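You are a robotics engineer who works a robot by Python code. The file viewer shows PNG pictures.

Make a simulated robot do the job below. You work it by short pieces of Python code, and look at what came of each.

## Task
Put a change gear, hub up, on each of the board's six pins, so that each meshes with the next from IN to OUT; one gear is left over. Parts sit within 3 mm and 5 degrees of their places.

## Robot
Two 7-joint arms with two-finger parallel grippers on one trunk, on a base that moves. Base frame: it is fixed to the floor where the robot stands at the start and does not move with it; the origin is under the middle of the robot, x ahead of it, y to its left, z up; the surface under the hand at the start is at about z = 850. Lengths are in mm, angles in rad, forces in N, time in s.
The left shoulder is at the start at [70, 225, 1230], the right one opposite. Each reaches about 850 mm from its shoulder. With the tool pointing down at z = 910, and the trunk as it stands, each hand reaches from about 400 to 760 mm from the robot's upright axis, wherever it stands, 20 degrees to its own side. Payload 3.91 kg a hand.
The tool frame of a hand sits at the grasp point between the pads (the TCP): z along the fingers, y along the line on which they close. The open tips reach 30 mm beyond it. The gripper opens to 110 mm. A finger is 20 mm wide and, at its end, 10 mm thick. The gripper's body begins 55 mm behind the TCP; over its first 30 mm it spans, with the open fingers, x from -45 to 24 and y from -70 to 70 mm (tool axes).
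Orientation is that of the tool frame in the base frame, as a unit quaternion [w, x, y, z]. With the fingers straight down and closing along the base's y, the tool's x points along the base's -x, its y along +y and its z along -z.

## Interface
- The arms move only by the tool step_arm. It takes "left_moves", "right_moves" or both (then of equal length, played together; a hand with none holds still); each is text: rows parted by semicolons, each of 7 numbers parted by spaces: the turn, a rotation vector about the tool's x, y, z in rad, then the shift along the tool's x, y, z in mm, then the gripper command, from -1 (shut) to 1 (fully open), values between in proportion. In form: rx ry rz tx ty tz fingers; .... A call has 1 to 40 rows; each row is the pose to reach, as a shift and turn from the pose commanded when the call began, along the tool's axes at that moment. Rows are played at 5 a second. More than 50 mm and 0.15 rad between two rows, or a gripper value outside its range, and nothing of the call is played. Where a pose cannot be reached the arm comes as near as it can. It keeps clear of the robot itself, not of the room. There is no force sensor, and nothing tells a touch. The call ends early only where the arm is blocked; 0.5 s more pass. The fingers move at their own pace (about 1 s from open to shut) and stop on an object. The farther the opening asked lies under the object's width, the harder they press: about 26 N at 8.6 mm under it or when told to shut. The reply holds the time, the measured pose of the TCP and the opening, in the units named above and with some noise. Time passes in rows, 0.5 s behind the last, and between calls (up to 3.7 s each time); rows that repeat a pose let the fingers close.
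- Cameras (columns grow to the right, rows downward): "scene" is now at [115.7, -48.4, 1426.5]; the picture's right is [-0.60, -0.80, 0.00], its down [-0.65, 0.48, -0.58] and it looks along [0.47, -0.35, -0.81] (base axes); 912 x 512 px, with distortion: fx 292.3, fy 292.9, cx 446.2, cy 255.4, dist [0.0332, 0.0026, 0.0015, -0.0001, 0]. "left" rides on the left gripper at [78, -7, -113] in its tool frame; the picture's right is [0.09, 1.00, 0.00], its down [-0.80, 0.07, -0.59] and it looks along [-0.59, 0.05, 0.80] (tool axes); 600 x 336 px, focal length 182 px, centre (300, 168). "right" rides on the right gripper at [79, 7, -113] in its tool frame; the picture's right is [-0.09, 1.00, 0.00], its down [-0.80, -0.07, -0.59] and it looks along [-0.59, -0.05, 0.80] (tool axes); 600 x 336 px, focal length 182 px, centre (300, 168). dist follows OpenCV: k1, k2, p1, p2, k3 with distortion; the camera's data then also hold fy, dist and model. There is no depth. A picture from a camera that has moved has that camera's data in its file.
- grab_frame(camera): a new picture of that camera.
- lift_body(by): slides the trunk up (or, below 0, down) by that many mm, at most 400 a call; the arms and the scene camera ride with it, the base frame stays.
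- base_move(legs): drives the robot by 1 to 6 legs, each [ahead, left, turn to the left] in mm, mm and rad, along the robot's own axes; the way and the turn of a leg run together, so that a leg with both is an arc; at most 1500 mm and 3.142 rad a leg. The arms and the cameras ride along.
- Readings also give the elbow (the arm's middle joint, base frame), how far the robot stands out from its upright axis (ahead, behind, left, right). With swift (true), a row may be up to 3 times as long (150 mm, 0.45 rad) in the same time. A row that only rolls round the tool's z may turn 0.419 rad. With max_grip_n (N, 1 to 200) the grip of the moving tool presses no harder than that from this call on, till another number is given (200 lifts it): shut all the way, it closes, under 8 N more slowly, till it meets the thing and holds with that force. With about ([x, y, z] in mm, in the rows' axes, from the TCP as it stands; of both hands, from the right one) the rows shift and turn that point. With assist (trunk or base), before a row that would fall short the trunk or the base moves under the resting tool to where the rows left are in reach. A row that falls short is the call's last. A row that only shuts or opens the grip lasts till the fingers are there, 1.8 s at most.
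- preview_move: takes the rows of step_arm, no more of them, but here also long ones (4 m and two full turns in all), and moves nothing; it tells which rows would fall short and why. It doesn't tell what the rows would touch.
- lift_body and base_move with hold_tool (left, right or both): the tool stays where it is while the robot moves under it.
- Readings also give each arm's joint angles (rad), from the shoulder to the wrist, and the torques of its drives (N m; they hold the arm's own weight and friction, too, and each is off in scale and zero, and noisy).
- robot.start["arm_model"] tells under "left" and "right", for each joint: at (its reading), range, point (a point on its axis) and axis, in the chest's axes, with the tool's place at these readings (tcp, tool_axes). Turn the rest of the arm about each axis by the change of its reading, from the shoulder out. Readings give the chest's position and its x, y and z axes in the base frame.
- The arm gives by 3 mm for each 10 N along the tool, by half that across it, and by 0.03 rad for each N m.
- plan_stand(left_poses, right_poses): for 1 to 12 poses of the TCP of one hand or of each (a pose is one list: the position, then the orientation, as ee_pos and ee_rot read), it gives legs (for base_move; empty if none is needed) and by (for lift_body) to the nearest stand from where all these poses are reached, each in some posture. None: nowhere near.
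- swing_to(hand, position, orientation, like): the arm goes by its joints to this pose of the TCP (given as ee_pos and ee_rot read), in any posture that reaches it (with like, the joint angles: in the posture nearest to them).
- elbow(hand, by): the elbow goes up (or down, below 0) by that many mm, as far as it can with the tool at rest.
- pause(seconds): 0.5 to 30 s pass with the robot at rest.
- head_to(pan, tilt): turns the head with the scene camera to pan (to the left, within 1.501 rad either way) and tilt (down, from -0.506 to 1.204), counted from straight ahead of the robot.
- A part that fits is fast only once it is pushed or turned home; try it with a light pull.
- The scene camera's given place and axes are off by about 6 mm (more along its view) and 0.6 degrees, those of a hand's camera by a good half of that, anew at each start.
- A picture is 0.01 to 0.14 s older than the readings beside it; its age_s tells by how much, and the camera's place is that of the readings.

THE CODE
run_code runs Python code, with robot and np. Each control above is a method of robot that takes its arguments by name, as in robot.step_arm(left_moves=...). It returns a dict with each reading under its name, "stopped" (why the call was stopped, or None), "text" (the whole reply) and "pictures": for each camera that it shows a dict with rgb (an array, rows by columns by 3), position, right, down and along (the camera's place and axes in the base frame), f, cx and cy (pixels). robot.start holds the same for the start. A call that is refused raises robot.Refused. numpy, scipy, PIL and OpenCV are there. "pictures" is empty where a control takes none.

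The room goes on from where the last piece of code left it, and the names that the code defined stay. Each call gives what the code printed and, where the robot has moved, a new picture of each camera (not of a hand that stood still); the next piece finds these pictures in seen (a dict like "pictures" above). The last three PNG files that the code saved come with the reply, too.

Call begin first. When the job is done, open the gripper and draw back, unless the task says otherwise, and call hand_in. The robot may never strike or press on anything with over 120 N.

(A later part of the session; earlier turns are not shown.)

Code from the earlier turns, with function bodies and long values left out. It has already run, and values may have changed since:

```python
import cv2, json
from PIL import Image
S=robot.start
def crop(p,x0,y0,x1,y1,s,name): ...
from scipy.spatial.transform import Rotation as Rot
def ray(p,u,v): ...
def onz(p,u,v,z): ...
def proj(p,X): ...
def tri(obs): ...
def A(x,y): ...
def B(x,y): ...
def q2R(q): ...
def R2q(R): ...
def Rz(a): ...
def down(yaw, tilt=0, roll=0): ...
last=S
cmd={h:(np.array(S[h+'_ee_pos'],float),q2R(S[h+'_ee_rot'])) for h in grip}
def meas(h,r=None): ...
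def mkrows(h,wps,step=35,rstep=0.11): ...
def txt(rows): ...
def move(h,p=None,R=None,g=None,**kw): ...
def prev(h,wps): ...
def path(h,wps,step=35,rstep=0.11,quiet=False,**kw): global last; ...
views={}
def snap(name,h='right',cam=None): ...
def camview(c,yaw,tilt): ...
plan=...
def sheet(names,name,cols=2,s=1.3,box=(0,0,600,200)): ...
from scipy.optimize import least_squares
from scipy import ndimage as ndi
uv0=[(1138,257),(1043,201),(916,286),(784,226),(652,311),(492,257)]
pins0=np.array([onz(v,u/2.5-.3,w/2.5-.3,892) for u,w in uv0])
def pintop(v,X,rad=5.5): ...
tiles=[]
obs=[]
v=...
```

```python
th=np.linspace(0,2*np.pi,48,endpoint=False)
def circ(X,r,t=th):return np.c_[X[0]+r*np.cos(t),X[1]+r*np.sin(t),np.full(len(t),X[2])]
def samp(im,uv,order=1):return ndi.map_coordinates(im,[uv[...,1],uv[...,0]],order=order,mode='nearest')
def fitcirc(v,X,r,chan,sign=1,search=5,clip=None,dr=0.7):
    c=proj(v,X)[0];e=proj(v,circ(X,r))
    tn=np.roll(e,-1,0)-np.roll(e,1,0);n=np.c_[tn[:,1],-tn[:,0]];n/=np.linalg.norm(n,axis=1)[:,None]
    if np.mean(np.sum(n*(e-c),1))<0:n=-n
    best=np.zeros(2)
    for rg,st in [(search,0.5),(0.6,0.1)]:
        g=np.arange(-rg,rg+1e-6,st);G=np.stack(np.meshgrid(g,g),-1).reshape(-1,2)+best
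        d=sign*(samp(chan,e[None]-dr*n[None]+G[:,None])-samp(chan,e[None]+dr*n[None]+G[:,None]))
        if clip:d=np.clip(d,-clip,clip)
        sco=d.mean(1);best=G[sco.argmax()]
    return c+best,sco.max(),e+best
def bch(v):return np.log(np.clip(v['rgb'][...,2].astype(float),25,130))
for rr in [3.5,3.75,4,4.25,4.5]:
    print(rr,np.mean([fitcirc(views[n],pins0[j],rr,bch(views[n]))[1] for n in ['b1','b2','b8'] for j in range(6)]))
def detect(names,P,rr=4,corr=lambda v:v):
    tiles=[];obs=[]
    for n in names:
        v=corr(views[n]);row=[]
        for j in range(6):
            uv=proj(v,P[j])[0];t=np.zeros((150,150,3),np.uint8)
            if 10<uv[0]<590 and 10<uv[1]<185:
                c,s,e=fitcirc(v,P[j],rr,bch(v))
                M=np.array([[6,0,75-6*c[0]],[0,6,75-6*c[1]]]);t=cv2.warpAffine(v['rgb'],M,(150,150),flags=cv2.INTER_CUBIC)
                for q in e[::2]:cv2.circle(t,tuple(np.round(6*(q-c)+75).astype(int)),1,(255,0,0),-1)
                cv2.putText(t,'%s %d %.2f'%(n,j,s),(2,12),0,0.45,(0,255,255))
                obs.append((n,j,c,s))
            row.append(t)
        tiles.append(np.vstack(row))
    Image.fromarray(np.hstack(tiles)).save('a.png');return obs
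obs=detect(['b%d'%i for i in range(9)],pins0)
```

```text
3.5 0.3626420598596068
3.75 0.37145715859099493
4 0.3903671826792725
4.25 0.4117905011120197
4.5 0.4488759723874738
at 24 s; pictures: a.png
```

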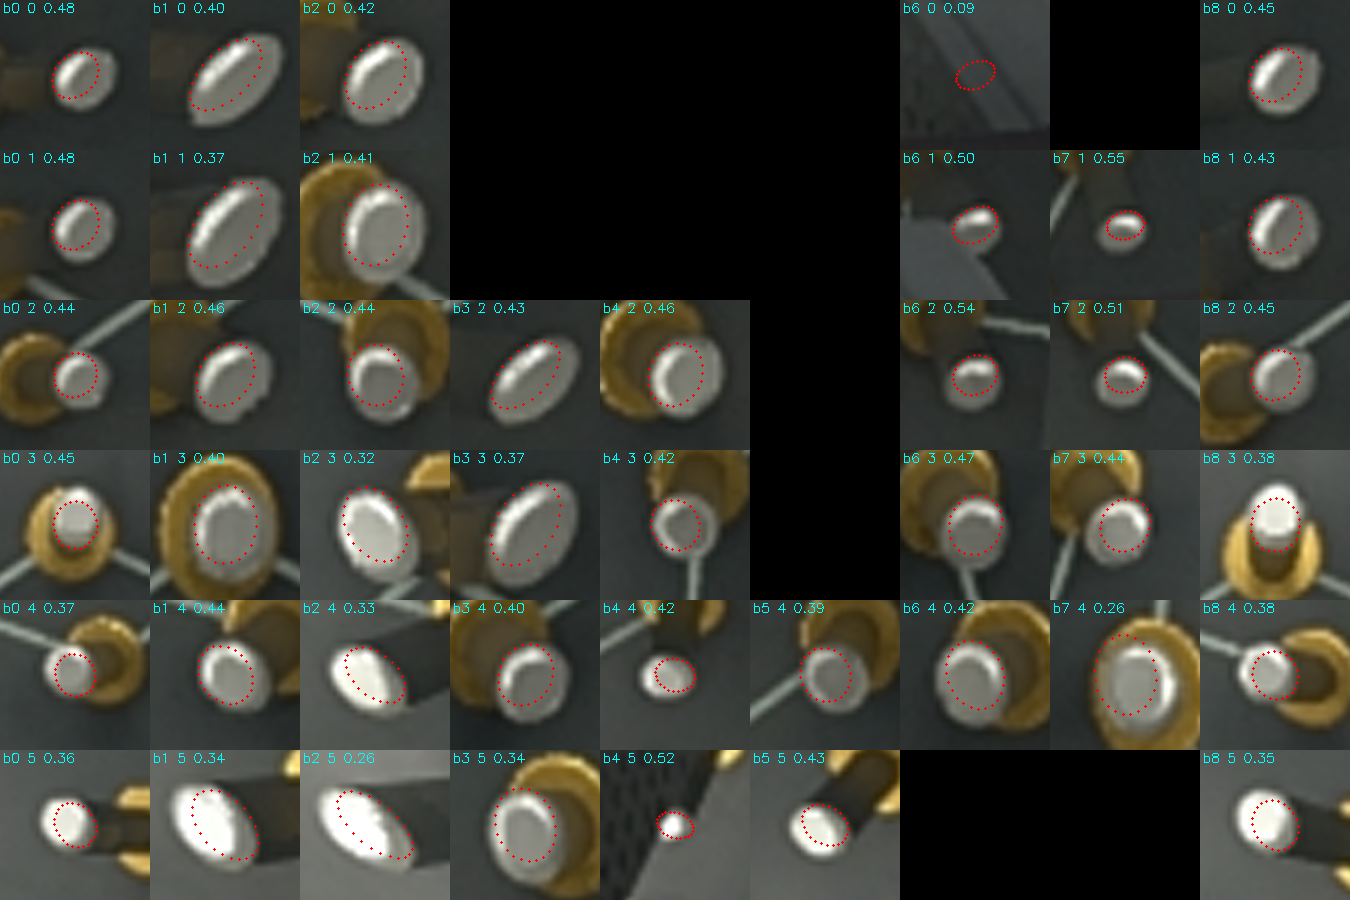

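```python
for rr in [4.75,5,5.25,5.5]:
    print(rr,np.mean([fitcirc(views[n],pins0[j],rr,bch(views[n]))[1] for n in ['b1','b2','b8'] for j in range(6)]))
obs=detect(['b%d'%i for i in range(9)],pins0,5.2)
obs=[o for o in obs if (o[0],o[1]) not in [('b6',0),('b6',1),('b4',5)]]
cal={'right':np.zeros(6),'left':np.zeros(6)}
def corr(v,x=None,d=None):
    x=cal[v['hand']] if x is None else x
    R=v['R'];dR=R@Rot.from_rotvec(x[3:6]/1000).as_matrix()@R.T
    w=dict(v);w['position']=v['position']+R@x[:3]
    if d is not None:
        w['position']=w['position']+d[:3];dR=Rot.from_rotvec(d[3:6]/1000).as_matrix()@dR
    for k in ['right','down','along']:w[k]=dR@v[k]
    return w
names=['b%d'%i for i in range(9)]
def res(x,perview=True):
    P=np.c_[x[6:18].reshape(6,2),np.full(6,x[18])];out=[]
    D=x[19:].reshape(-1,6)
    W={n:corr(views[n],x[:6],D[i]) for i,n in enumerate(names)}
    for n,j,c,s in obs:out+=list((proj(W[n],P[j])[0]-c)/0.15)
    out+=list(x[:3]/3)+list(x[3:6]/6)
    out+=list((D/np.array([.4,.4,.4,1.5,1.5,1.5])).ravel())
    return np.array(out)
x0=np.r_[np.zeros(6),pins0[:,:2].ravel(),892,np.zeros(6*len(names))]
sol=least_squares(res,x0,loss='soft_l1');x=sol.x
cov=np.linalg.inv(sol.jac.T@sol.jac);sd=np.sqrt(np.diag(cov))
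print('cal',x[:6],sd[:6]);pins=np.c_[x[6:18].reshape(6,2),np.full(6,x[18])];print(pins,sd[6:19])
print(x[19:].reshape(-1,6));print('rms px',0.15*np.sqrt(np.mean(res(x)[:2*len(obs)]**2)))
print(np.linalg.norm(np.diff(pins,axis=0),axis=1))
print(np.linalg.norm(pins[2:]-pins[:-2],axis=1))
cal['right']=x[:6]
for n in names:
    v=views[n];print(n,v['R'].T@(v['position']-v['tcp']),v['R'].T@v['along']*1000)
```

```text
4.75 0.5278939412248665
5 0.6301882204867438
5.25 0.660518956775635
5.5 0.5961698062144316
cal [ 1.02  1.02 -1.57 -3.8  -0.54  1.79] [0.67 0.61 1.34 2.   3.02 3.09]
[[ 302.21 -390.82  897.48]
 [ 261.13 -419.43  897.48]
 [ 268.3  -479.11  897.48]
 [ 217.67 -519.93  897.48]
 [ 220.93 -590.03  897.48]
 [ 165.9  -641.08  897.48]] [0.71 1.15 0.59 0.93 0.52 0.65 0.48 0.49 0.48 0.46 0.62 0.68 1.44]
[[ 0.05  0.75  0.15  2.06 -0.12 -1.14]
 [-0.38  0.    0.41  0.06  0.23 -0.26]
 [-0.18  0.7   0.24  0.15  0.44 -0.37]
 [ 0.09  0.24  0.29  1.35 -0.47 -0.12]
 [ 0.11 -1.01 -0.78 -0.65 -0.27  0.33]
 [-0.35 -0.49 -0.13 -0.53  0.43  0.38]
 [-0.19 -1.36  0.05 -1.47  0.38  0.28]
 [ 1.28 -0.02 -1.   -0.05 -1.14 -0.81]
 [ 0.32  0.2  -0.06 -0.01 -0.41  1.03]]
rms px 0.14490320663866846
[50.06 60.1  65.03 70.18 75.07]
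[ 94.57 109.49 120.62 131.75]
b0 [  78.57    6.72 -112.52] [-594.11  -53.63  802.64]
b1 [  78.38    8.46 -111.6 ] [-592.4   -51.67  803.9 ]
b2 [  76.98    6.58 -111.64] [-591.19  -51.48  804.84]
b3 [  77.52    6.27 -112.31] [-590.59  -56.59  804.99]
b4 [  79.12    6.02 -114.14] [-591.17  -51.1   804.96]
b5 [  77.98    7.53 -112.52] [-591.58  -52.45  804.48]
b6 [  77.17    8.82 -111.69] [-593.81  -52.72  802.87]
b7 [  77.65    9.07 -112.5 ] [-592.81  -52.3   803.64]
b8 [  78.84    7.35 -111.56] [-591.28  -50.49  804.86]
at 24 s; pictures: a.png
```

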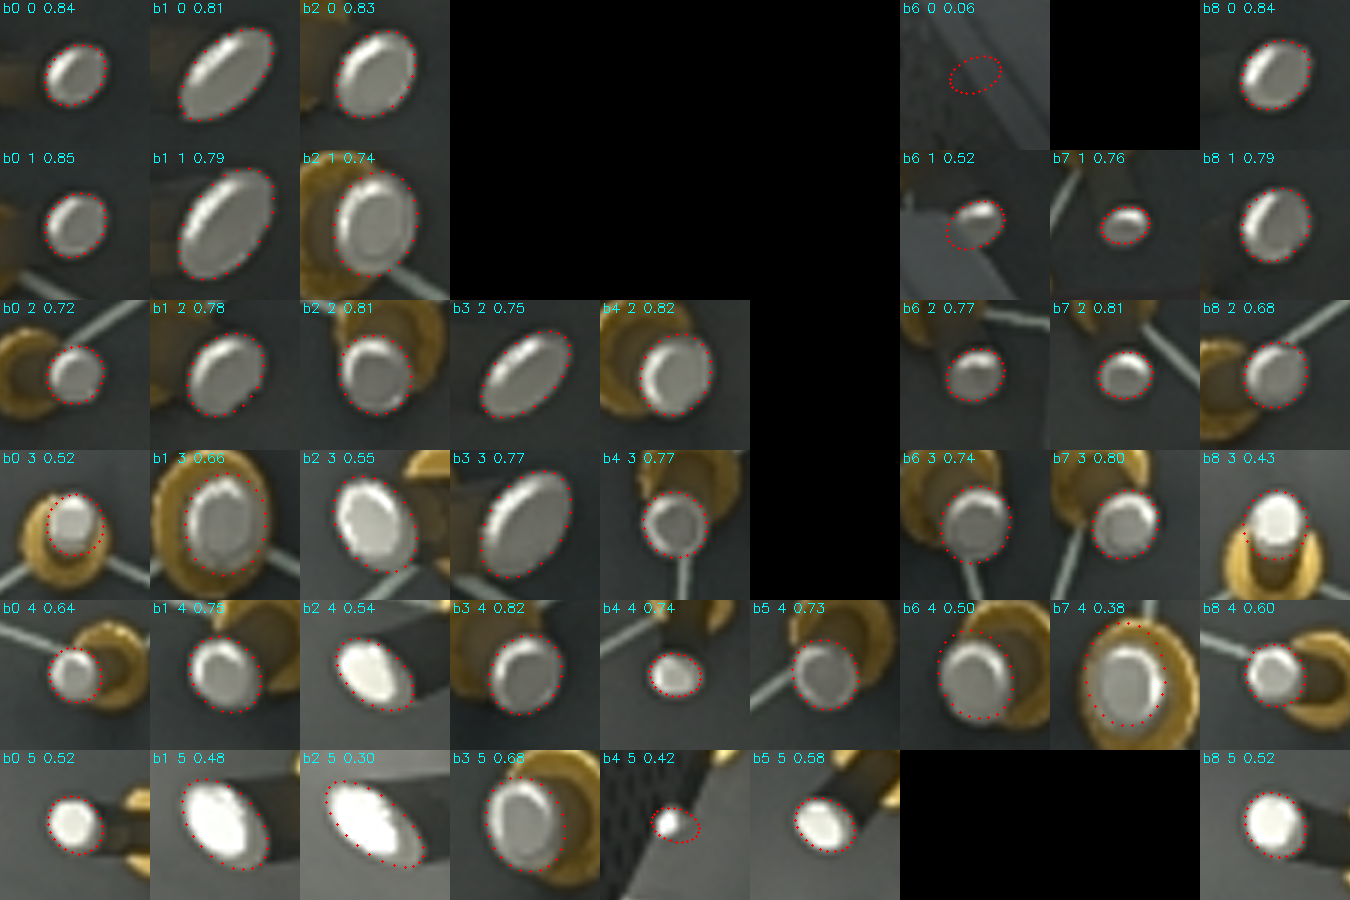

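```python
r=robot.grab_frame(camera='right');print(r.keys(), r['text'])
for i in range(5):
    r=robot.pause(seconds=0.5);g=robot.grab_frame(camera='right')['pictures']['right']
    print(r['right_ee_pos'],r['right_ee_rot'],g['position'],g['along']*1000, r['chest position'])
print(cmd['right'][0],R2q(cmd['right'][1]))
G0={'blue':[501.4,-111.3],'orange':[504,-247.9],'white':[363.7,-243.4],'purple':[481.9,-377.8],'yellow':[581.5,-529.9],'green':[404.4,-631.3],'red':[800,-16]}
for n in G0:
    for yaw in [-0.41,0.3]:
        p,R=camview(G0[n]+[1065],yaw,0.3);print(n,yaw,p);prev('right',[(p,R,1)])
```

```text
dict_keys(['stopped', 'text', 'taken', 'pictures']) taken
[276.0, -563.2, 952.2] [-0.193, 0.199, 0.96, 0.039] [ 252.2 -544.1 1085.9] [ 194.1 -143.9 -970.3] [3.3, -2.4, 1229.5]
[276.0, -563.2, 952.2] [-0.193, 0.199, 0.96, 0.038] [ 252.2 -544.2 1086. ] [ 194.1 -143.9 -970.3] [3.3, -2.4, 1229.5]
[276.0, -563.2, 952.2] [-0.193, 0.199, 0.96, 0.038] [ 252.2 -544.2 1086. ] [ 194.1 -144.  -970.3] [3.3, -2.4, 1229.5]
[276.0, -563.2, 952.2] [-0.193, 0.199, 0.96, 0.038] [ 252.2 -544.2 1086. ] [ 194.1 -143.9 -970.3] [3.3, -2.4, 1229.5]
[276.0, -563.2, 952.2] [-0.193, 0.199, 0.96, 0.038] [ 252.2 -544.2 1086. ] [ 194.1 -143.9 -970.3] [3.3, -2.4, 1229.5]
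[ 278.59 -562.88  950.16] [-0.19450939060204384, 0.19950936976873657, 0.9595449485959081, 0.04044255143013346]
blue -0.41 [ 537.2  -134.49  933.7 ]
right hand would fall short: row 10, 11, 12 (row 10: joint 1, 2 at its end (1 is at the shoulder); short by 22.0 mm and 0.0 rad; another posture of the arm reaches the last pose; with assist the robot looks for a place from which the rows are in reach)
blue 0.3 [ 543.67 -105.55  933.7 ]
right hand would fall short: row 9, 10, 11, 12 (row 9: joint 1, 2 at its end (1 is at the shoulder); short by 35.0 mm and 0.052 rad; another posture of the arm reaches the last pose; with assist the robot looks for a place from which the rows are in reach)
orange -0.41 [ 539.8  -271.09  933.7 ]
right hand would fall short: row 9 (row 9: joint 1, 2 at its end (1 is at the shoulder); short by 41.0 mm and 0.0 rad; another posture of the arm reaches the last pose; with assist the robot looks for a place from which the rows are in reach)
orange 0.3 [ 546.27 -242.15  933.7 ]
right hand would fall short: row 8, 9, 10 (row 8: joint 1, 2 at its end (1 is at the shoulder); short by 6.0 mm and 0.017 rad; another posture of the arm reaches the last pose; with assist the robot looks for a place from which the rows are in reach)
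white -0.41 [ 399.5  -266.59  933.7 ]
every row is in reach
white 0.3 [ 405.97 -237.65  933.7 ]
every row is in reach
purple -0.41 [ 517.7  -400.99  933.7 ]
every row is in reach
purple 0.3 [ 524.17 -372.05  933.7 ]
right hand would fall short: row 7 (row 7: joint 1, 2 at its end (1 is at the shoulder); short by 19.0 mm and 0.035 rad; another posture of the arm reaches the last pose; with assist the robot looks for a place from which the rows are in reach)
yellow -0.41 [ 617.3  -553.09  933.7 ]
right hand would fall short: row 6, 7, 8 (row 6: joint 1, 2 at its end (1 is at the shoulder); short by 43.0 mm and 0.017 rad; no clear posture reaches the last pose from here; it does with the base 71.0 mm ahead and -71.0 to the left; it does with the tool turned by [-0.209, -0.489, 0.0] rad about the base axes; with assist the robot looks for a place from which the rows are in reach)
yellow 0.3 [ 623.77 -524.15  933.7 ]
right hand would fall short: row 5, 6, 7, 8 (row 5: joint 1, 2 at its end (1 is at the shoulder); short by 12.0 mm and 0.017 rad; no clear posture reaches the last pose from here; it does with the base 100.0 mm ahead and 0.0 to the left; it does with the tool turned by [-0.471, -0.14, 0.157] rad about the base axes; with assist the robot looks for a place from which the rows are in reach)
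green -0.41 [ 440.2  -654.49  933.7 ]
right hand would fall short: row 5 (row 5: joint 1 at its end (1 is at the shoulder); short by 14.0 mm and 0.0 rad; the last pose is in reach with the trunk moved by -100.0 mm; with assist the robot looks for a place from which the rows are in reach)
green 0.3 [ 446.67 -625.55  933.7 ]
every row is in reach
red -0.41 [835.8  -39.19 933.7 ]
right hand would fall short: row 8, 9, 10, 11, 12, 13, 14, 15, 16, 17 (row 8: joint 1, 2 at its end (1 is at the shoulder); short by 40.0 mm and 0.0 rad; no clear posture reaches the last pose from here; it does with the base 300.0 mm ahead and 0.0 to the left; with assist the robot looks for a place from which the rows are in reach)
red 0.3 [842.27 -10.25 933.7 ]
right hand would fall short: row 8, 9, 10, 11, 12, 13, 14, 15, 16, 17, 18 (row 8: joint 1, 2 at its end (1 is at the shoulder); short by 44.0 mm and 0.035 rad; no clear posture reaches the last pose from here; it does with the base 300.0 mm ahead and 0.0 to the left; with assist the robot looks for a place from which the rows are in reach)
at 27 s; pictures: scene
```

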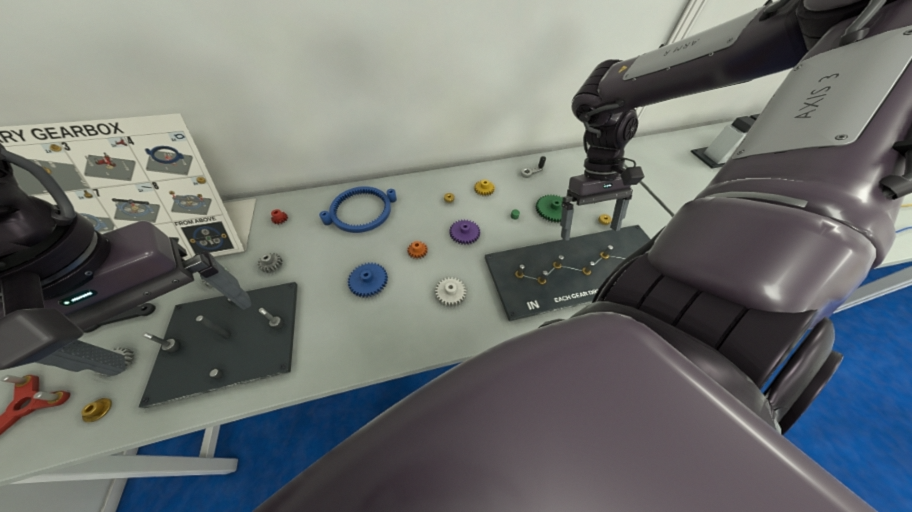

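```python
def settle(t=0.5):
    global last
    last=robot.pause(seconds=t);return last
def sync(h):
    settle();cmd[h]=meas(h)
def goto(h,p=None,R=None,g=None,tol=0.3,n=3,quiet=False,**kw):
    p=np.array(cmd[h][0] if p is None else p,float);R=cmd[h][1] if R is None else R
    for i in range(n):
        r=move(h,p,R,g,quiet=True,**kw)
        sync(h)
        if r['bad']:return False
        e=cmd[h][0]-p;er=Rot.from_matrix(cmd[h][1]@R.T).as_rotvec()*1000
        if np.linalg.norm(e)<tol and np.linalg.norm(er)<max(4,tol*4):break
    if not quiet:print(h,'at',cmd[h][0],'err',e,er,'it',i,'gap',last[h+'_finger_gap'])
    return True
# refresh tcp of old views from camera data
sync('right');v=snap('tmp')
Rc=np.c_[v['right'],v['down'],v['along']];CAMR={'right':v['R'].T@Rc};CAMP={'right':v['R'].T@(v['position']-v['tcp'])};print(CAMR,CAMP)
for n,c,yaw,t in [('g1',[364,-243,1075],-0.41,0.3),('g2',[440,-380,1075],-0.41,0.1),('g3',[450,-230,1075],-0.41,0.0)]:
    p,R=camview(c,yaw,t)
    if not goto('right',p,R,n=1):break
    snap(n);print(last['right_joint angles'])
sheet([n for n in ['g1','g2','g3'] if n in views],'a.png',1,2.4)
```

```text
{'right': array([[-0.09, -0.8 , -0.59],
       [ 1.  , -0.07, -0.05],
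       [-0.  , -0.59,  0.8 ]])} {'right': array([  78.73,    7.48, -112.14])}
right at [ 399.8 -265.7  943.5] err [-0.    0.49 -0.2 ] [ 6.16  4.17 -0.07] it 0 gap 110.0
[-0.888, 2.363, 0.538, 1.918, -1.0, 0.574, 2.937]
right at [ 500.5 -415.1  955.7] err [ 1.55 -1.84  1.02] [-7.06 -2.49 -1.01] it 0 gap 110.0
[-0.878, 2.37, 0.353, 1.503, -0.969, 0.592, 2.555]
right at [ 518.1 -268.6  962.3] err [-1.56 -0.69  0.3 ] [4.73 3.1  1.09] it 0 gap 110.0
[-0.983, 2.487, 0.674, 1.677, -1.012, 0.403, 2.909]
at 35 s; pictures: scene, right, a.png
```

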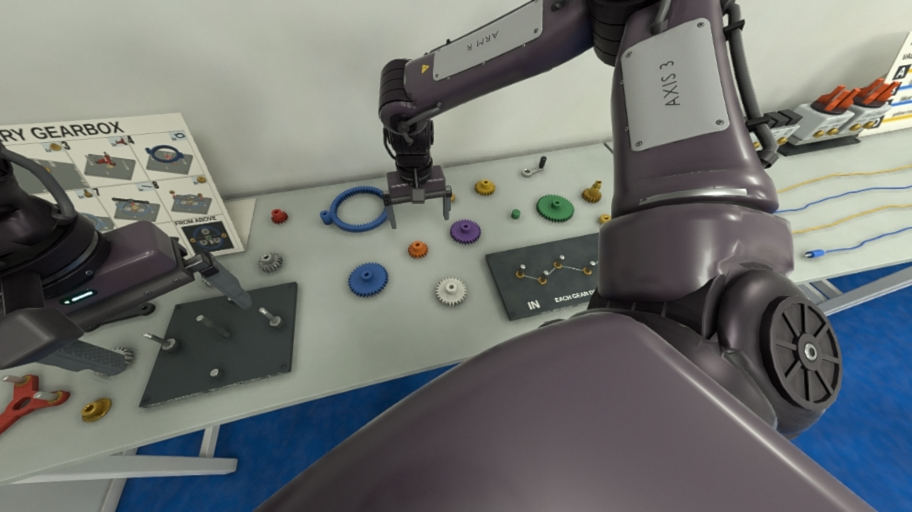

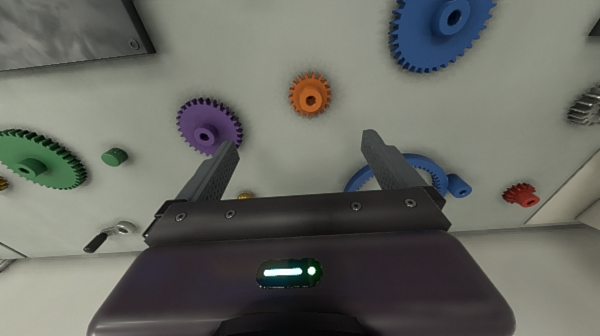

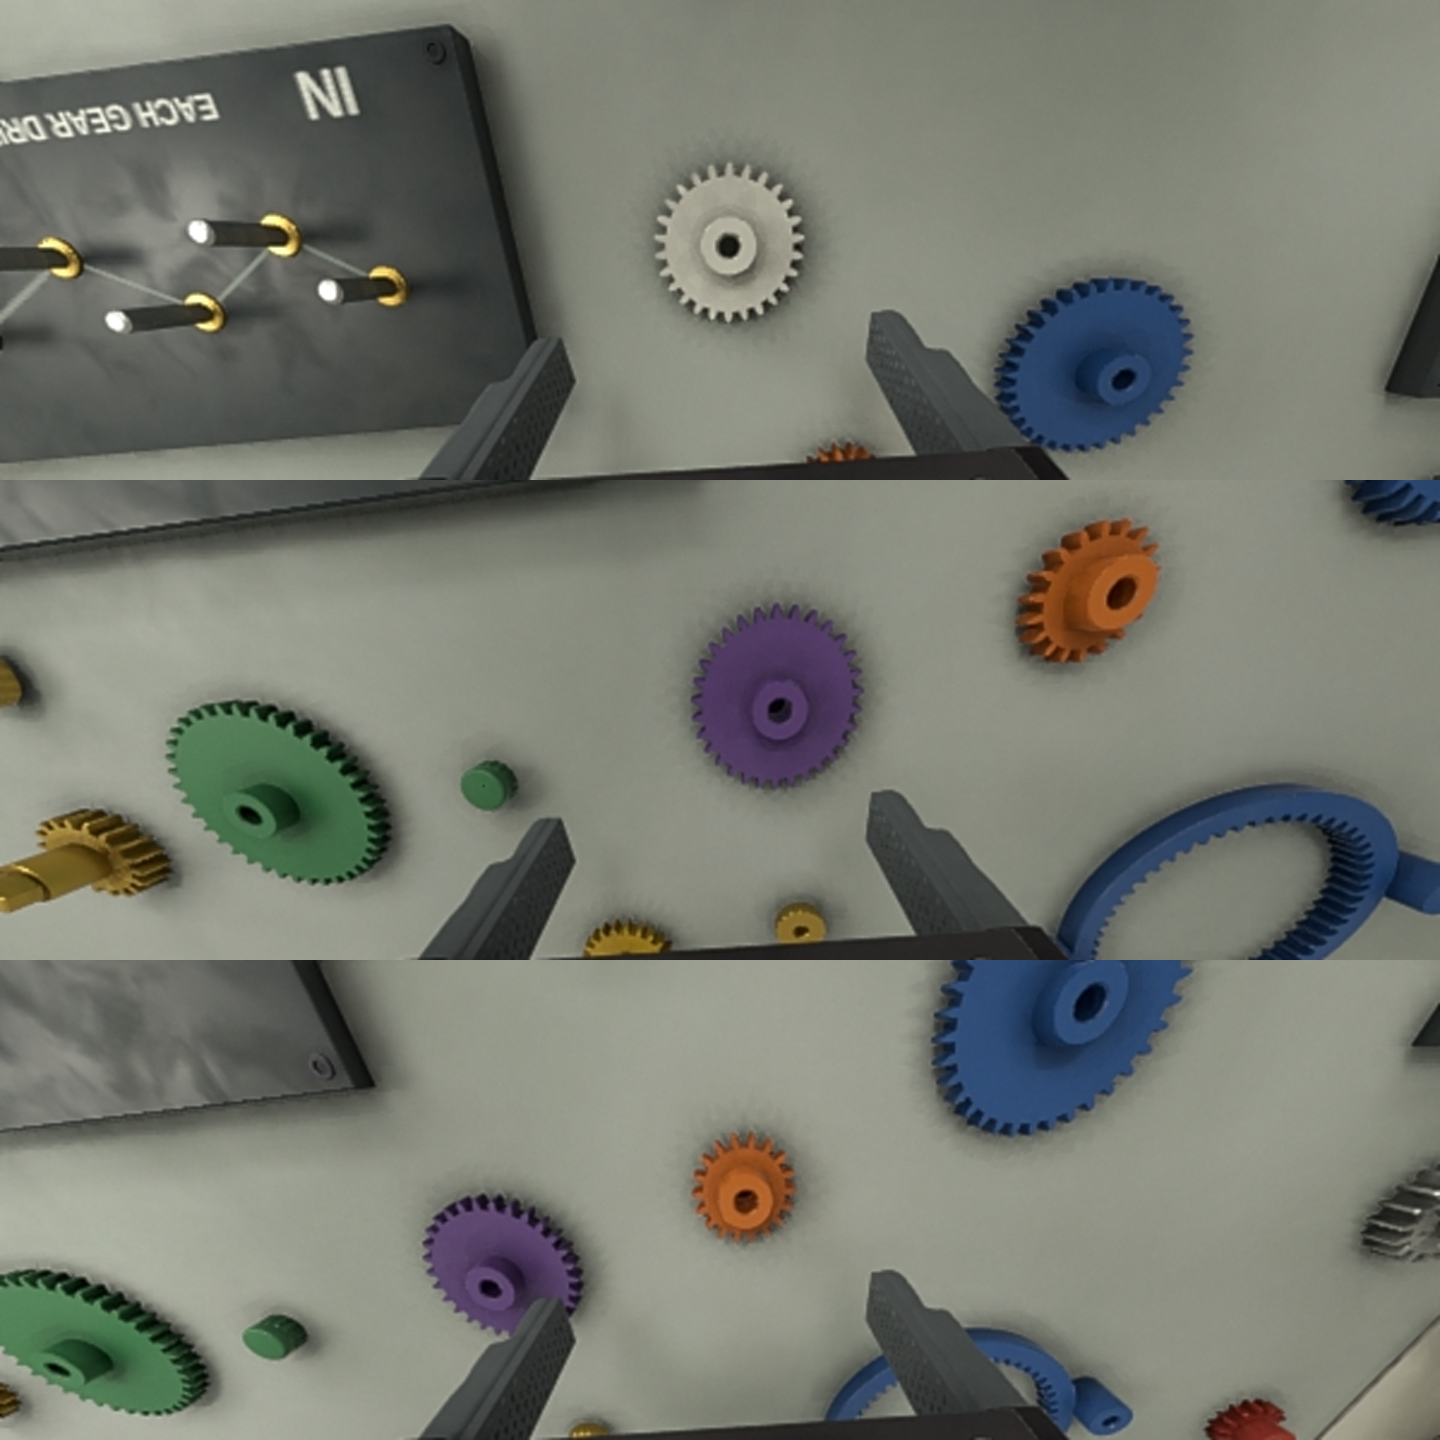

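```python
def ortho(v,c,z,half=60,s=4):
    # picture axes: right = -y, up = +x (as seen from robot)
    g=(np.arange(int(2*half*s))+.5)/s-half
    U,V=np.meshgrid(g,g)
    X=np.stack([c[0]-V,c[1]-U,np.full_like(U,z)],-1).reshape(-1,3)
    uv=proj(v,X).reshape(U.shape+(2,)).astype(np.float32)
    return cv2.remap(v['rgb'],uv[...,0],uv[...,1],cv2.INTER_CUBIC)
def teeth(v,c,z,r,rng=(10,45)):
    t=np.linspace(0,2*np.pi,720,endpoint=False)
    uv=proj(v,circ([c[0],c[1],z],r,t))
    sig=np.stack([samp(v['rgb'][...,k].astype(float),uv) for k in range(3)],-1)
    F=np.abs(np.fft.rfft(sig,axis=0)).sum(1)/360
    k=rng[0]+F[rng[0]:rng[1]].argmax();return k,F[k]
def C(x,y,i):return ((x+.5)/2.4-.5,(y-480*i+.5)/2.4-.5)
W={n:corr(views[n]) for n in views}
print('blue hub',tri([(W['g1'],*C(1123,379,0)),(W['g3'],*C(1090,1001,2))]))
print('orange hub',tri([(W['g2'],*C(1121,592,1)),(W['g3'],*C(746,1200,2))]))
print('purple hub',tri([(W['g2'],*C(779,709,1)),(W['g3'],*C(490,1287,2))]))
print('green hub',tri([(W['g2'],*C(247,813,1)),(W['b7'],190/1.3,(934-780)/1.3),(W['b5'],542/1.3,(699-520)/1.3)]))
print('white hub',tri([(W['g1'],*C(729,245,0)),(W['b2'],(1534-780)/1.3,47/1.3)]))
print('red hub',tri([(W['g3'],527,199),(S['pictures']['scene'],276.0,211.5)]))
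ims=[]
for g,n,c in [('white','g1',[364,-243]),('blue','g1',[501,-111]),('purple','g2',[482,-378]),('orange','g3',[504,-248]),('green','b7',[403,-628]),('yellow','b4',[580,-530])]:
    v=W[n]
    if g=='yellow':c=onz(v,(1487-780)/1.3,(444-260)/1.3,862)[:2];print(c)
    ims.append(ortho(v,c,862))
    best=max([(teeth(v,np.array(c)+[dx,dy],862,r)[::-1],r,dx,dy) for r in np.arange(14,54,2) for dx in (-3,-1.5,0,1.5,3) for dy in (-3,-1.5,0,1.5,3)]);print(g,best)
Image.fromarray(np.vstack([np.hstack(ims[:3]),np.hstack(ims[3:])])).save('a.png')
```

```text
blue hub [ 498.94 -109.85  880.87]
orange hub [ 503.37 -243.69  876.12]
purple hub [ 479.48 -375.08  876.17]
green hub [ 398.54 -623.22  879.47]
white hub [ 363.96 -241.06  877.91]
red hub [798.73 -16.05 879.99]
white ((np.float64(151.3731203978571), np.int64(26)), np.int64(32), 0, 1.5)
blue ((np.float64(50.13653489529498), np.int64(33)), np.int64(42), 0, 3)
purple ((np.float64(23.190488304253197), np.int64(31)), np.int64(36), -3, 3)
orange ((np.float64(35.286911670431444), np.int64(18)), np.int64(22), 0, 3)
green ((np.float64(44.71832862279167), np.int64(37)), np.int64(46), -3, 3)
[ 576.8  -523.37]
yellow ((np.float64(55.61651130758825), np.int64(21)), np.int64(26), 3, -1.5)
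at 35 s; pictures: a.png
```

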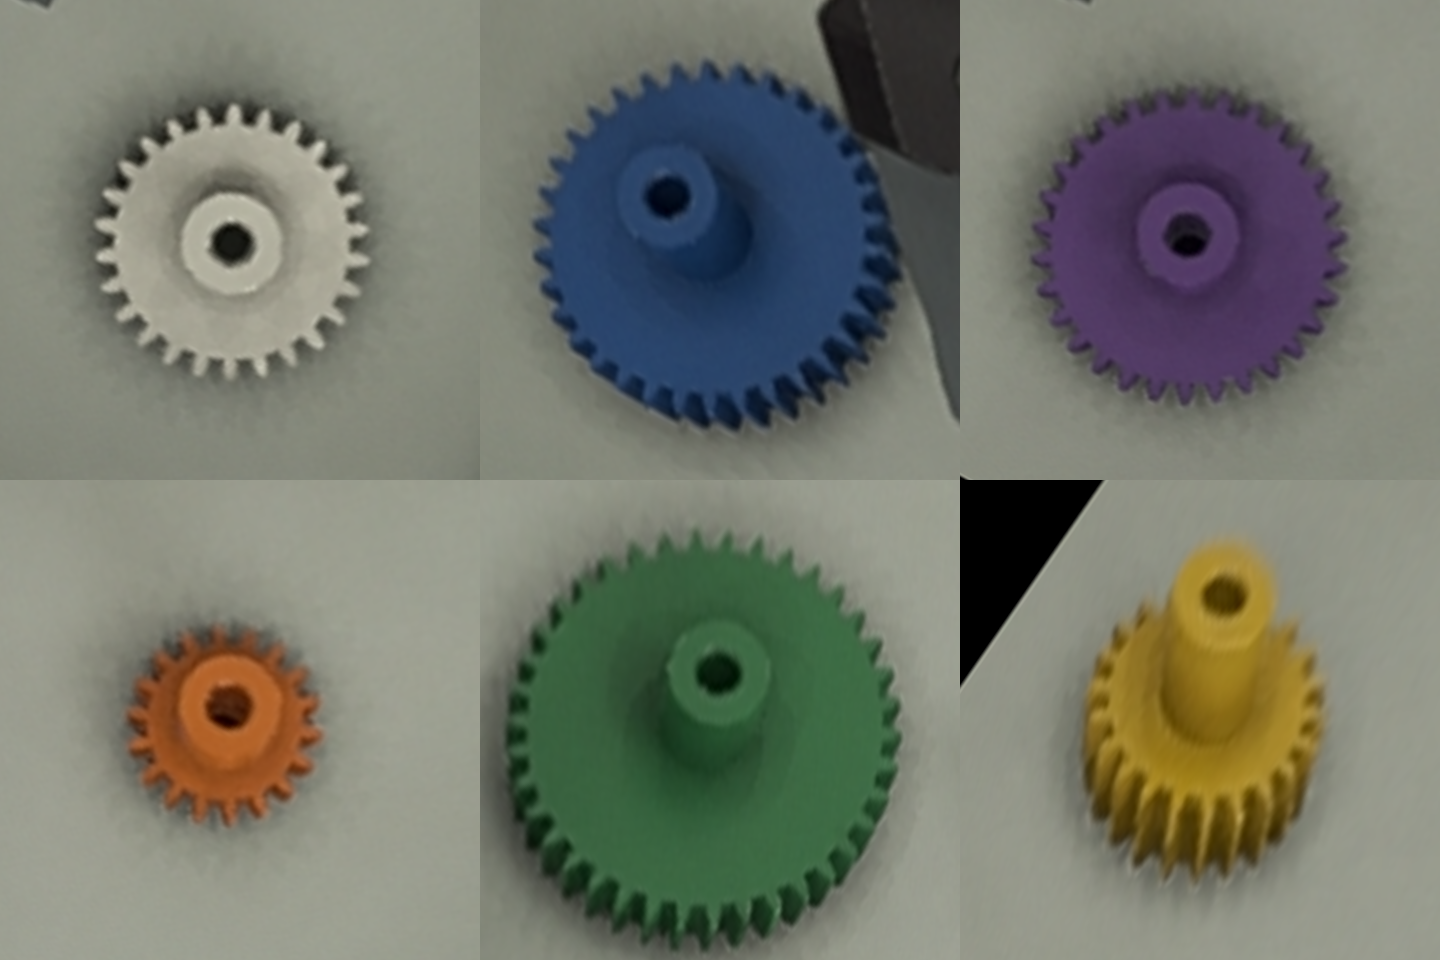

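```python
AM=S['arm_model']
def fk(h,q):
    m=AM[h];R=np.eye(3);t=np.zeros(3);pts=[];axs=[]
    for i in range(7):
        a=np.array(m['axis'][i]);a/=np.linalg.norm(a);p=np.array(m['point'][i])
        pts.append(R@p+t);axs.append(R@a)
        Ri=Rot.from_rotvec(a*(q[i]-m['at'][i])).as_matrix()
        t=R@(p-Ri@p)+t;R=R@Ri
    return R@np.array(m['tcp'])+t,R@np.array(m['tool_axes']).T,np.array(pts),np.array(axs)
def chest(r=None):
    r=r or last;return np.array(r['chest position']),np.array(r['chest axes']).T
def ik(h,p,R,q0,ch=None,wm=0.03):
    cp,cR=ch or chest();pl=cR.T@(np.array(p)-cp);Rl=cR.T@R
    rg=np.array(AM[h]['range']);mid=rg.mean(1);hw=(rg[:,1]-rg[:,0])/2
    def f(q):
        a,b,_,_=fk(h,q);return np.r_[(a-pl)/10,Rot.from_matrix(b@Rl.T).as_rotvec()*30,wm*((q-mid)/hw)**3]
    s=least_squares(f,np.clip(q0,rg[:,0]+1e-3,rg[:,1]-1e-3),bounds=(rg[:,0],rg[:,1]),max_nfev=100)
    a,b,pts,_=fk(h,s.x)
    return s.x,np.linalg.norm(a-pl),np.min(np.minimum(s.x-rg[:,0],rg[:,1]-s.x)),cR@pts[3]+cp
a,b,_,_=fk('right',last['right_joint angles']);cp,cR=chest();print(cR@a+cp,last['right_ee_pos'],last['right_elbow'])
T=dict(white=[364,-241],blue=[499,-110],orange=[503,-244],green=[399,-623],yellow=[577,-523],p1=pins[0,:2],p3=pins[2,:2],p6=pins[5,:2])
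for n,c in T.items():
    for q0 in ([0.5,1.5,-0.3,1.8,-1,0.6,1.5],):
        q,e,m,el=ik('right',list(c)+[900],down(-0.41),np.array(q0));print(n,q,round(e,1),round(m,2),el)
for h in ['right','left']:
  for yaw in [0,-0.41]:
    kw={h+'_poses':[[799,-16,895]+R2q(down(yaw)),[799,-16,960]+R2q(down(yaw))]}
    print(h,yaw,robot.plan_stand(**kw)['text'])
```

```text
[ 515.57 -265.17  964.45] [518.1, -268.6, 962.3] [285.6, -398.5, 1354.9]
white [ 1.33  1.12 -1.54  2.15 -1.47 -0.19  3.  ] 0.7 0.0 [ 216.79 -484.27 1195.89]
blue [ 1.45  0.49 -1.61  1.52 -1.47 -0.1   3.  ] 0.2 0.0 [ 343.38 -347.11 1196.2 ]
orange [ 1.71  0.78 -1.98  1.62 -1.25  0.08  2.81] 0.0 0.19 [ 296.45 -421.61 1253.03]
green [ 1.55  1.41 -1.79  1.12 -1.35  0.1   1.71] 0.0 0.12 [ 140.07 -516.01 1224.95]
yellow [ 1.56  0.67 -2.16  0.47 -1.27  0.52  1.86] 0.0 0.19 [ 317.76 -395.42 1217.89]
p1 [ 0.01  1.87 -0.46  2.23 -1.04 -0.02  2.56] 0.0 0.28 [  88.4  -512.86 1309.86]
p3 [ 0.41  1.99 -0.98  2.11 -0.93  0.08  2.26] 0.0 0.4 [  38.45 -503.67 1334.1 ]
p6 [ 0.56  2.12 -1.42  1.73 -0.74  0.35  1.78] 0.0 0.44 [   0.32 -489.21 1351.58]
right 0 legs: [[225.0, 150.0, 0.0]]
by: 0.0
right -0.41 legs: [[225.0, 150.0, 0.0]]
by: 0.0
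left 0 legs: [[225.0, -150.0, 0.0]]
by: 0.0
left -0.41 legs: [[225.0, -150.0, 0.0]]
by: 0.0
at 35 s; pictures: scene
```

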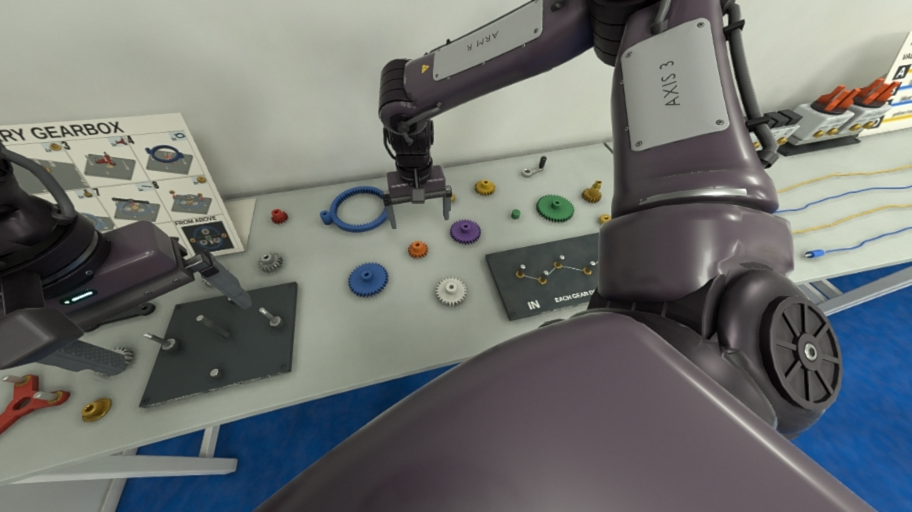

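```python
sc2=seen['scene']
nrm=np.array([np.cos(-0.41),np.sin(-0.41),0]);lat=np.array([-np.sin(-0.41),np.cos(-0.41),0])
def TL(X):return np.array([X@nrm,X@lat,X[2]])
for uv,z in [((237,466),30),((0,470),30),((207,455),30),((237,466),700),((830,305),30),((912,272),30),((0,484),850),((470,358),850),((912,250),850)]:
    X=onz(sc2,*uv,z);print(uv,X,TL(X))
crop(sc2,0,380,300,512,4,'a.png')
crop(S['pictures']['left'],200,0,600,200,3,'b.png')
crop(views['b6'],350,0,600,200,4,'c.png')
for uv in [(300,20),(357,2),(275,3)]:
    for z in (200,300):print(uv,onz(S['pictures']['left'],*uv,z))
```

```text
(237, 466) [607.97 572.31  30.  ] [329.46 767.22  30.  ]
(0, 470) [1120.02 1219.27   30.  ] [ 541.18 1564.67   30.  ]
(207, 455) [713.63 652.7   30.  ] [394.32 883.07  30.  ]
(237, 466) [372.27 275.36 700.  ] [231.66 400.93 700.  ]
(830, 305) [ -461.08 -2012.9     30.  ] [  379.49 -2029.86    30.  ]
(912, 272) [ -615.25 -2557.51    30.  ] [  455.19 -2590.79    30.  ]
(0, 484) [508.83 473.8  850.  ] [277.8  637.35 850.  ]
(470, 358) [ 226.53 -186.33  850.  ] [282.03 -80.59 850.  ]
(912, 250) [ -168.13 -1159.79   850.  ] [  308.11 -1130.69   850.  ]
(300, 20) [246.54 -40.3  200.  ]
(300, 20) [251.38 -39.88 300.  ]
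(357, 2) [166.49 193.47 200.  ]
(357, 2) [179.1 171.2 300. ]
(275, 3) [ 200.54 -150.38  200.  ]
(275, 3) [ 209.84 -139.26  300.  ]
at 35 s; pictures: a.png, b.png, c.png
```

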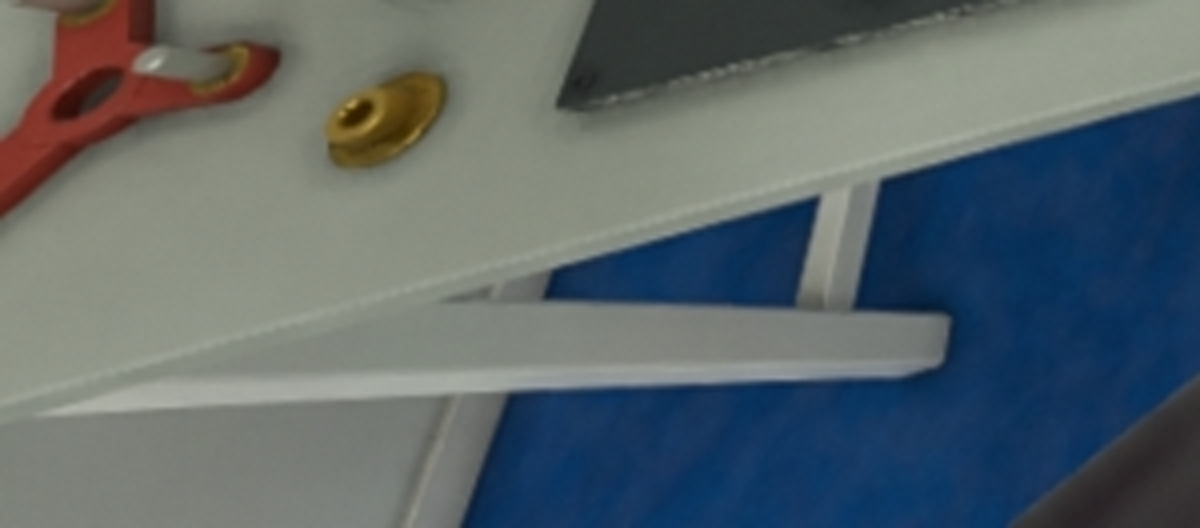

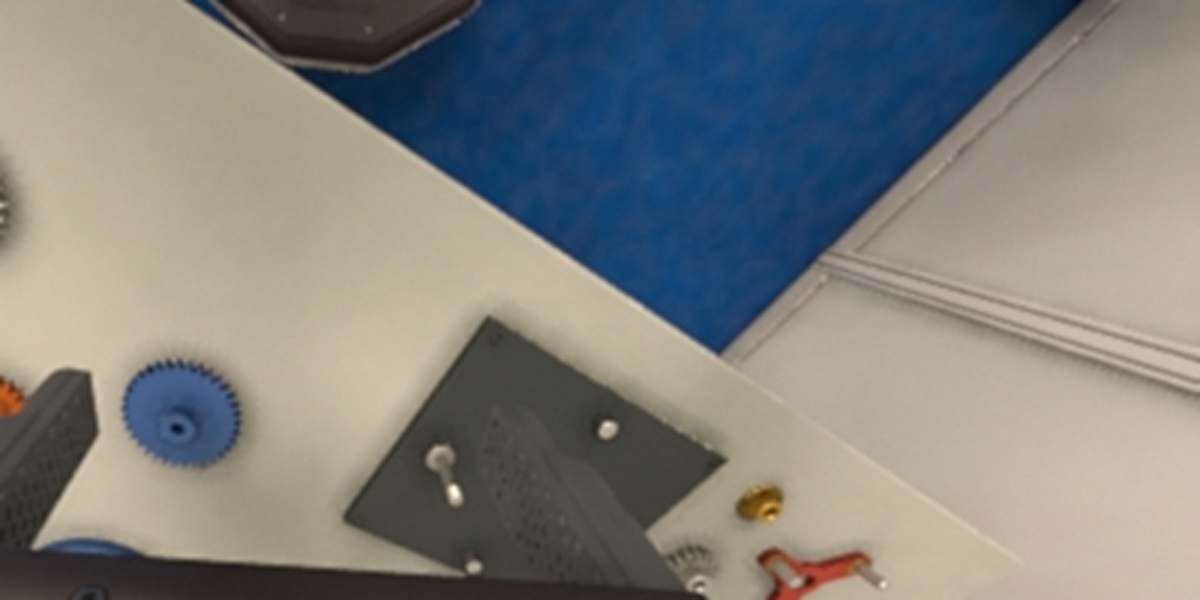

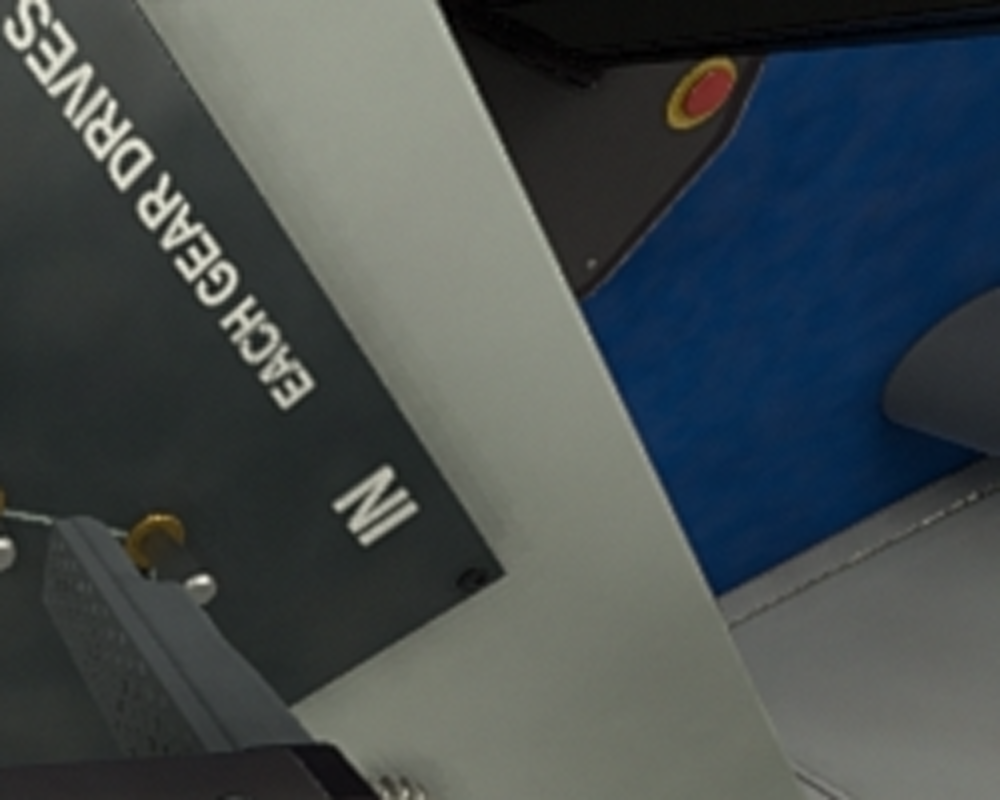

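```python
cw=np.array([364,-241.])
YAW=0.0
def tp(c,dx,dy,z,yaw):
    # TCP offset by dx (away from camera side), dy
    return np.r_[np.array(c[:2])+(Rz(yaw)@[dx,dy,0])[:2],z]
pl=[('w1',50,60,945),('w2',50,-60,945),('w3',70,0,945),('w4',0,0,980),('w5',0,0,930)]
for n,dx,dy,z in pl:
    if not goto('right',tp(cw,dx,dy,z,YAW),down(YAW),n=1):break
    snap(n);print(last['right_joint angles'])
sheet([x[0] for x in pl],'a.png',2,2.2,(130,0,470,190))
```

```text
right at [ 414.1 -179.6  943.2] err [ 0.1  1.4 -1.8] [ 2. -6. -4.] it 0 gap 110.0
[-1.005, 2.482, 0.805, 2.084, -1.019, 0.19, 2.882]
right at [ 413.3 -300.9  943.9] err [-0.7  0.1 -1.1] [-4.  2.  4.] it 0 gap 110.0
[-0.85, 2.171, 0.585, 2.049, -1.086, 0.178, 2.494]
right at [ 435.9 -240.3  948.5] err [1.9 0.7 3.5] [ 2.  2. -4.] it 0 gap 110.0
[-0.942, 2.353, 0.712, 2.012, -1.047, 0.229, 2.67]
right at [ 364.7 -241.4  980. ] err [ 0.7 -0.4  0. ] [4. 0. 6.] it 0 gap 110.0
[-0.759, 2.194, 0.695, 2.3, -1.152, 0.213, 2.765]
right at [ 362.  -239.7  928.9] err [-2.   1.3 -1.1] [-8. -2. -4.] it 0 gap 110.0
[-0.927, 2.231, 0.668, 2.26, -1.063, 0.065, 2.766]
at 44 s; pictures: scene, right, a.png
```

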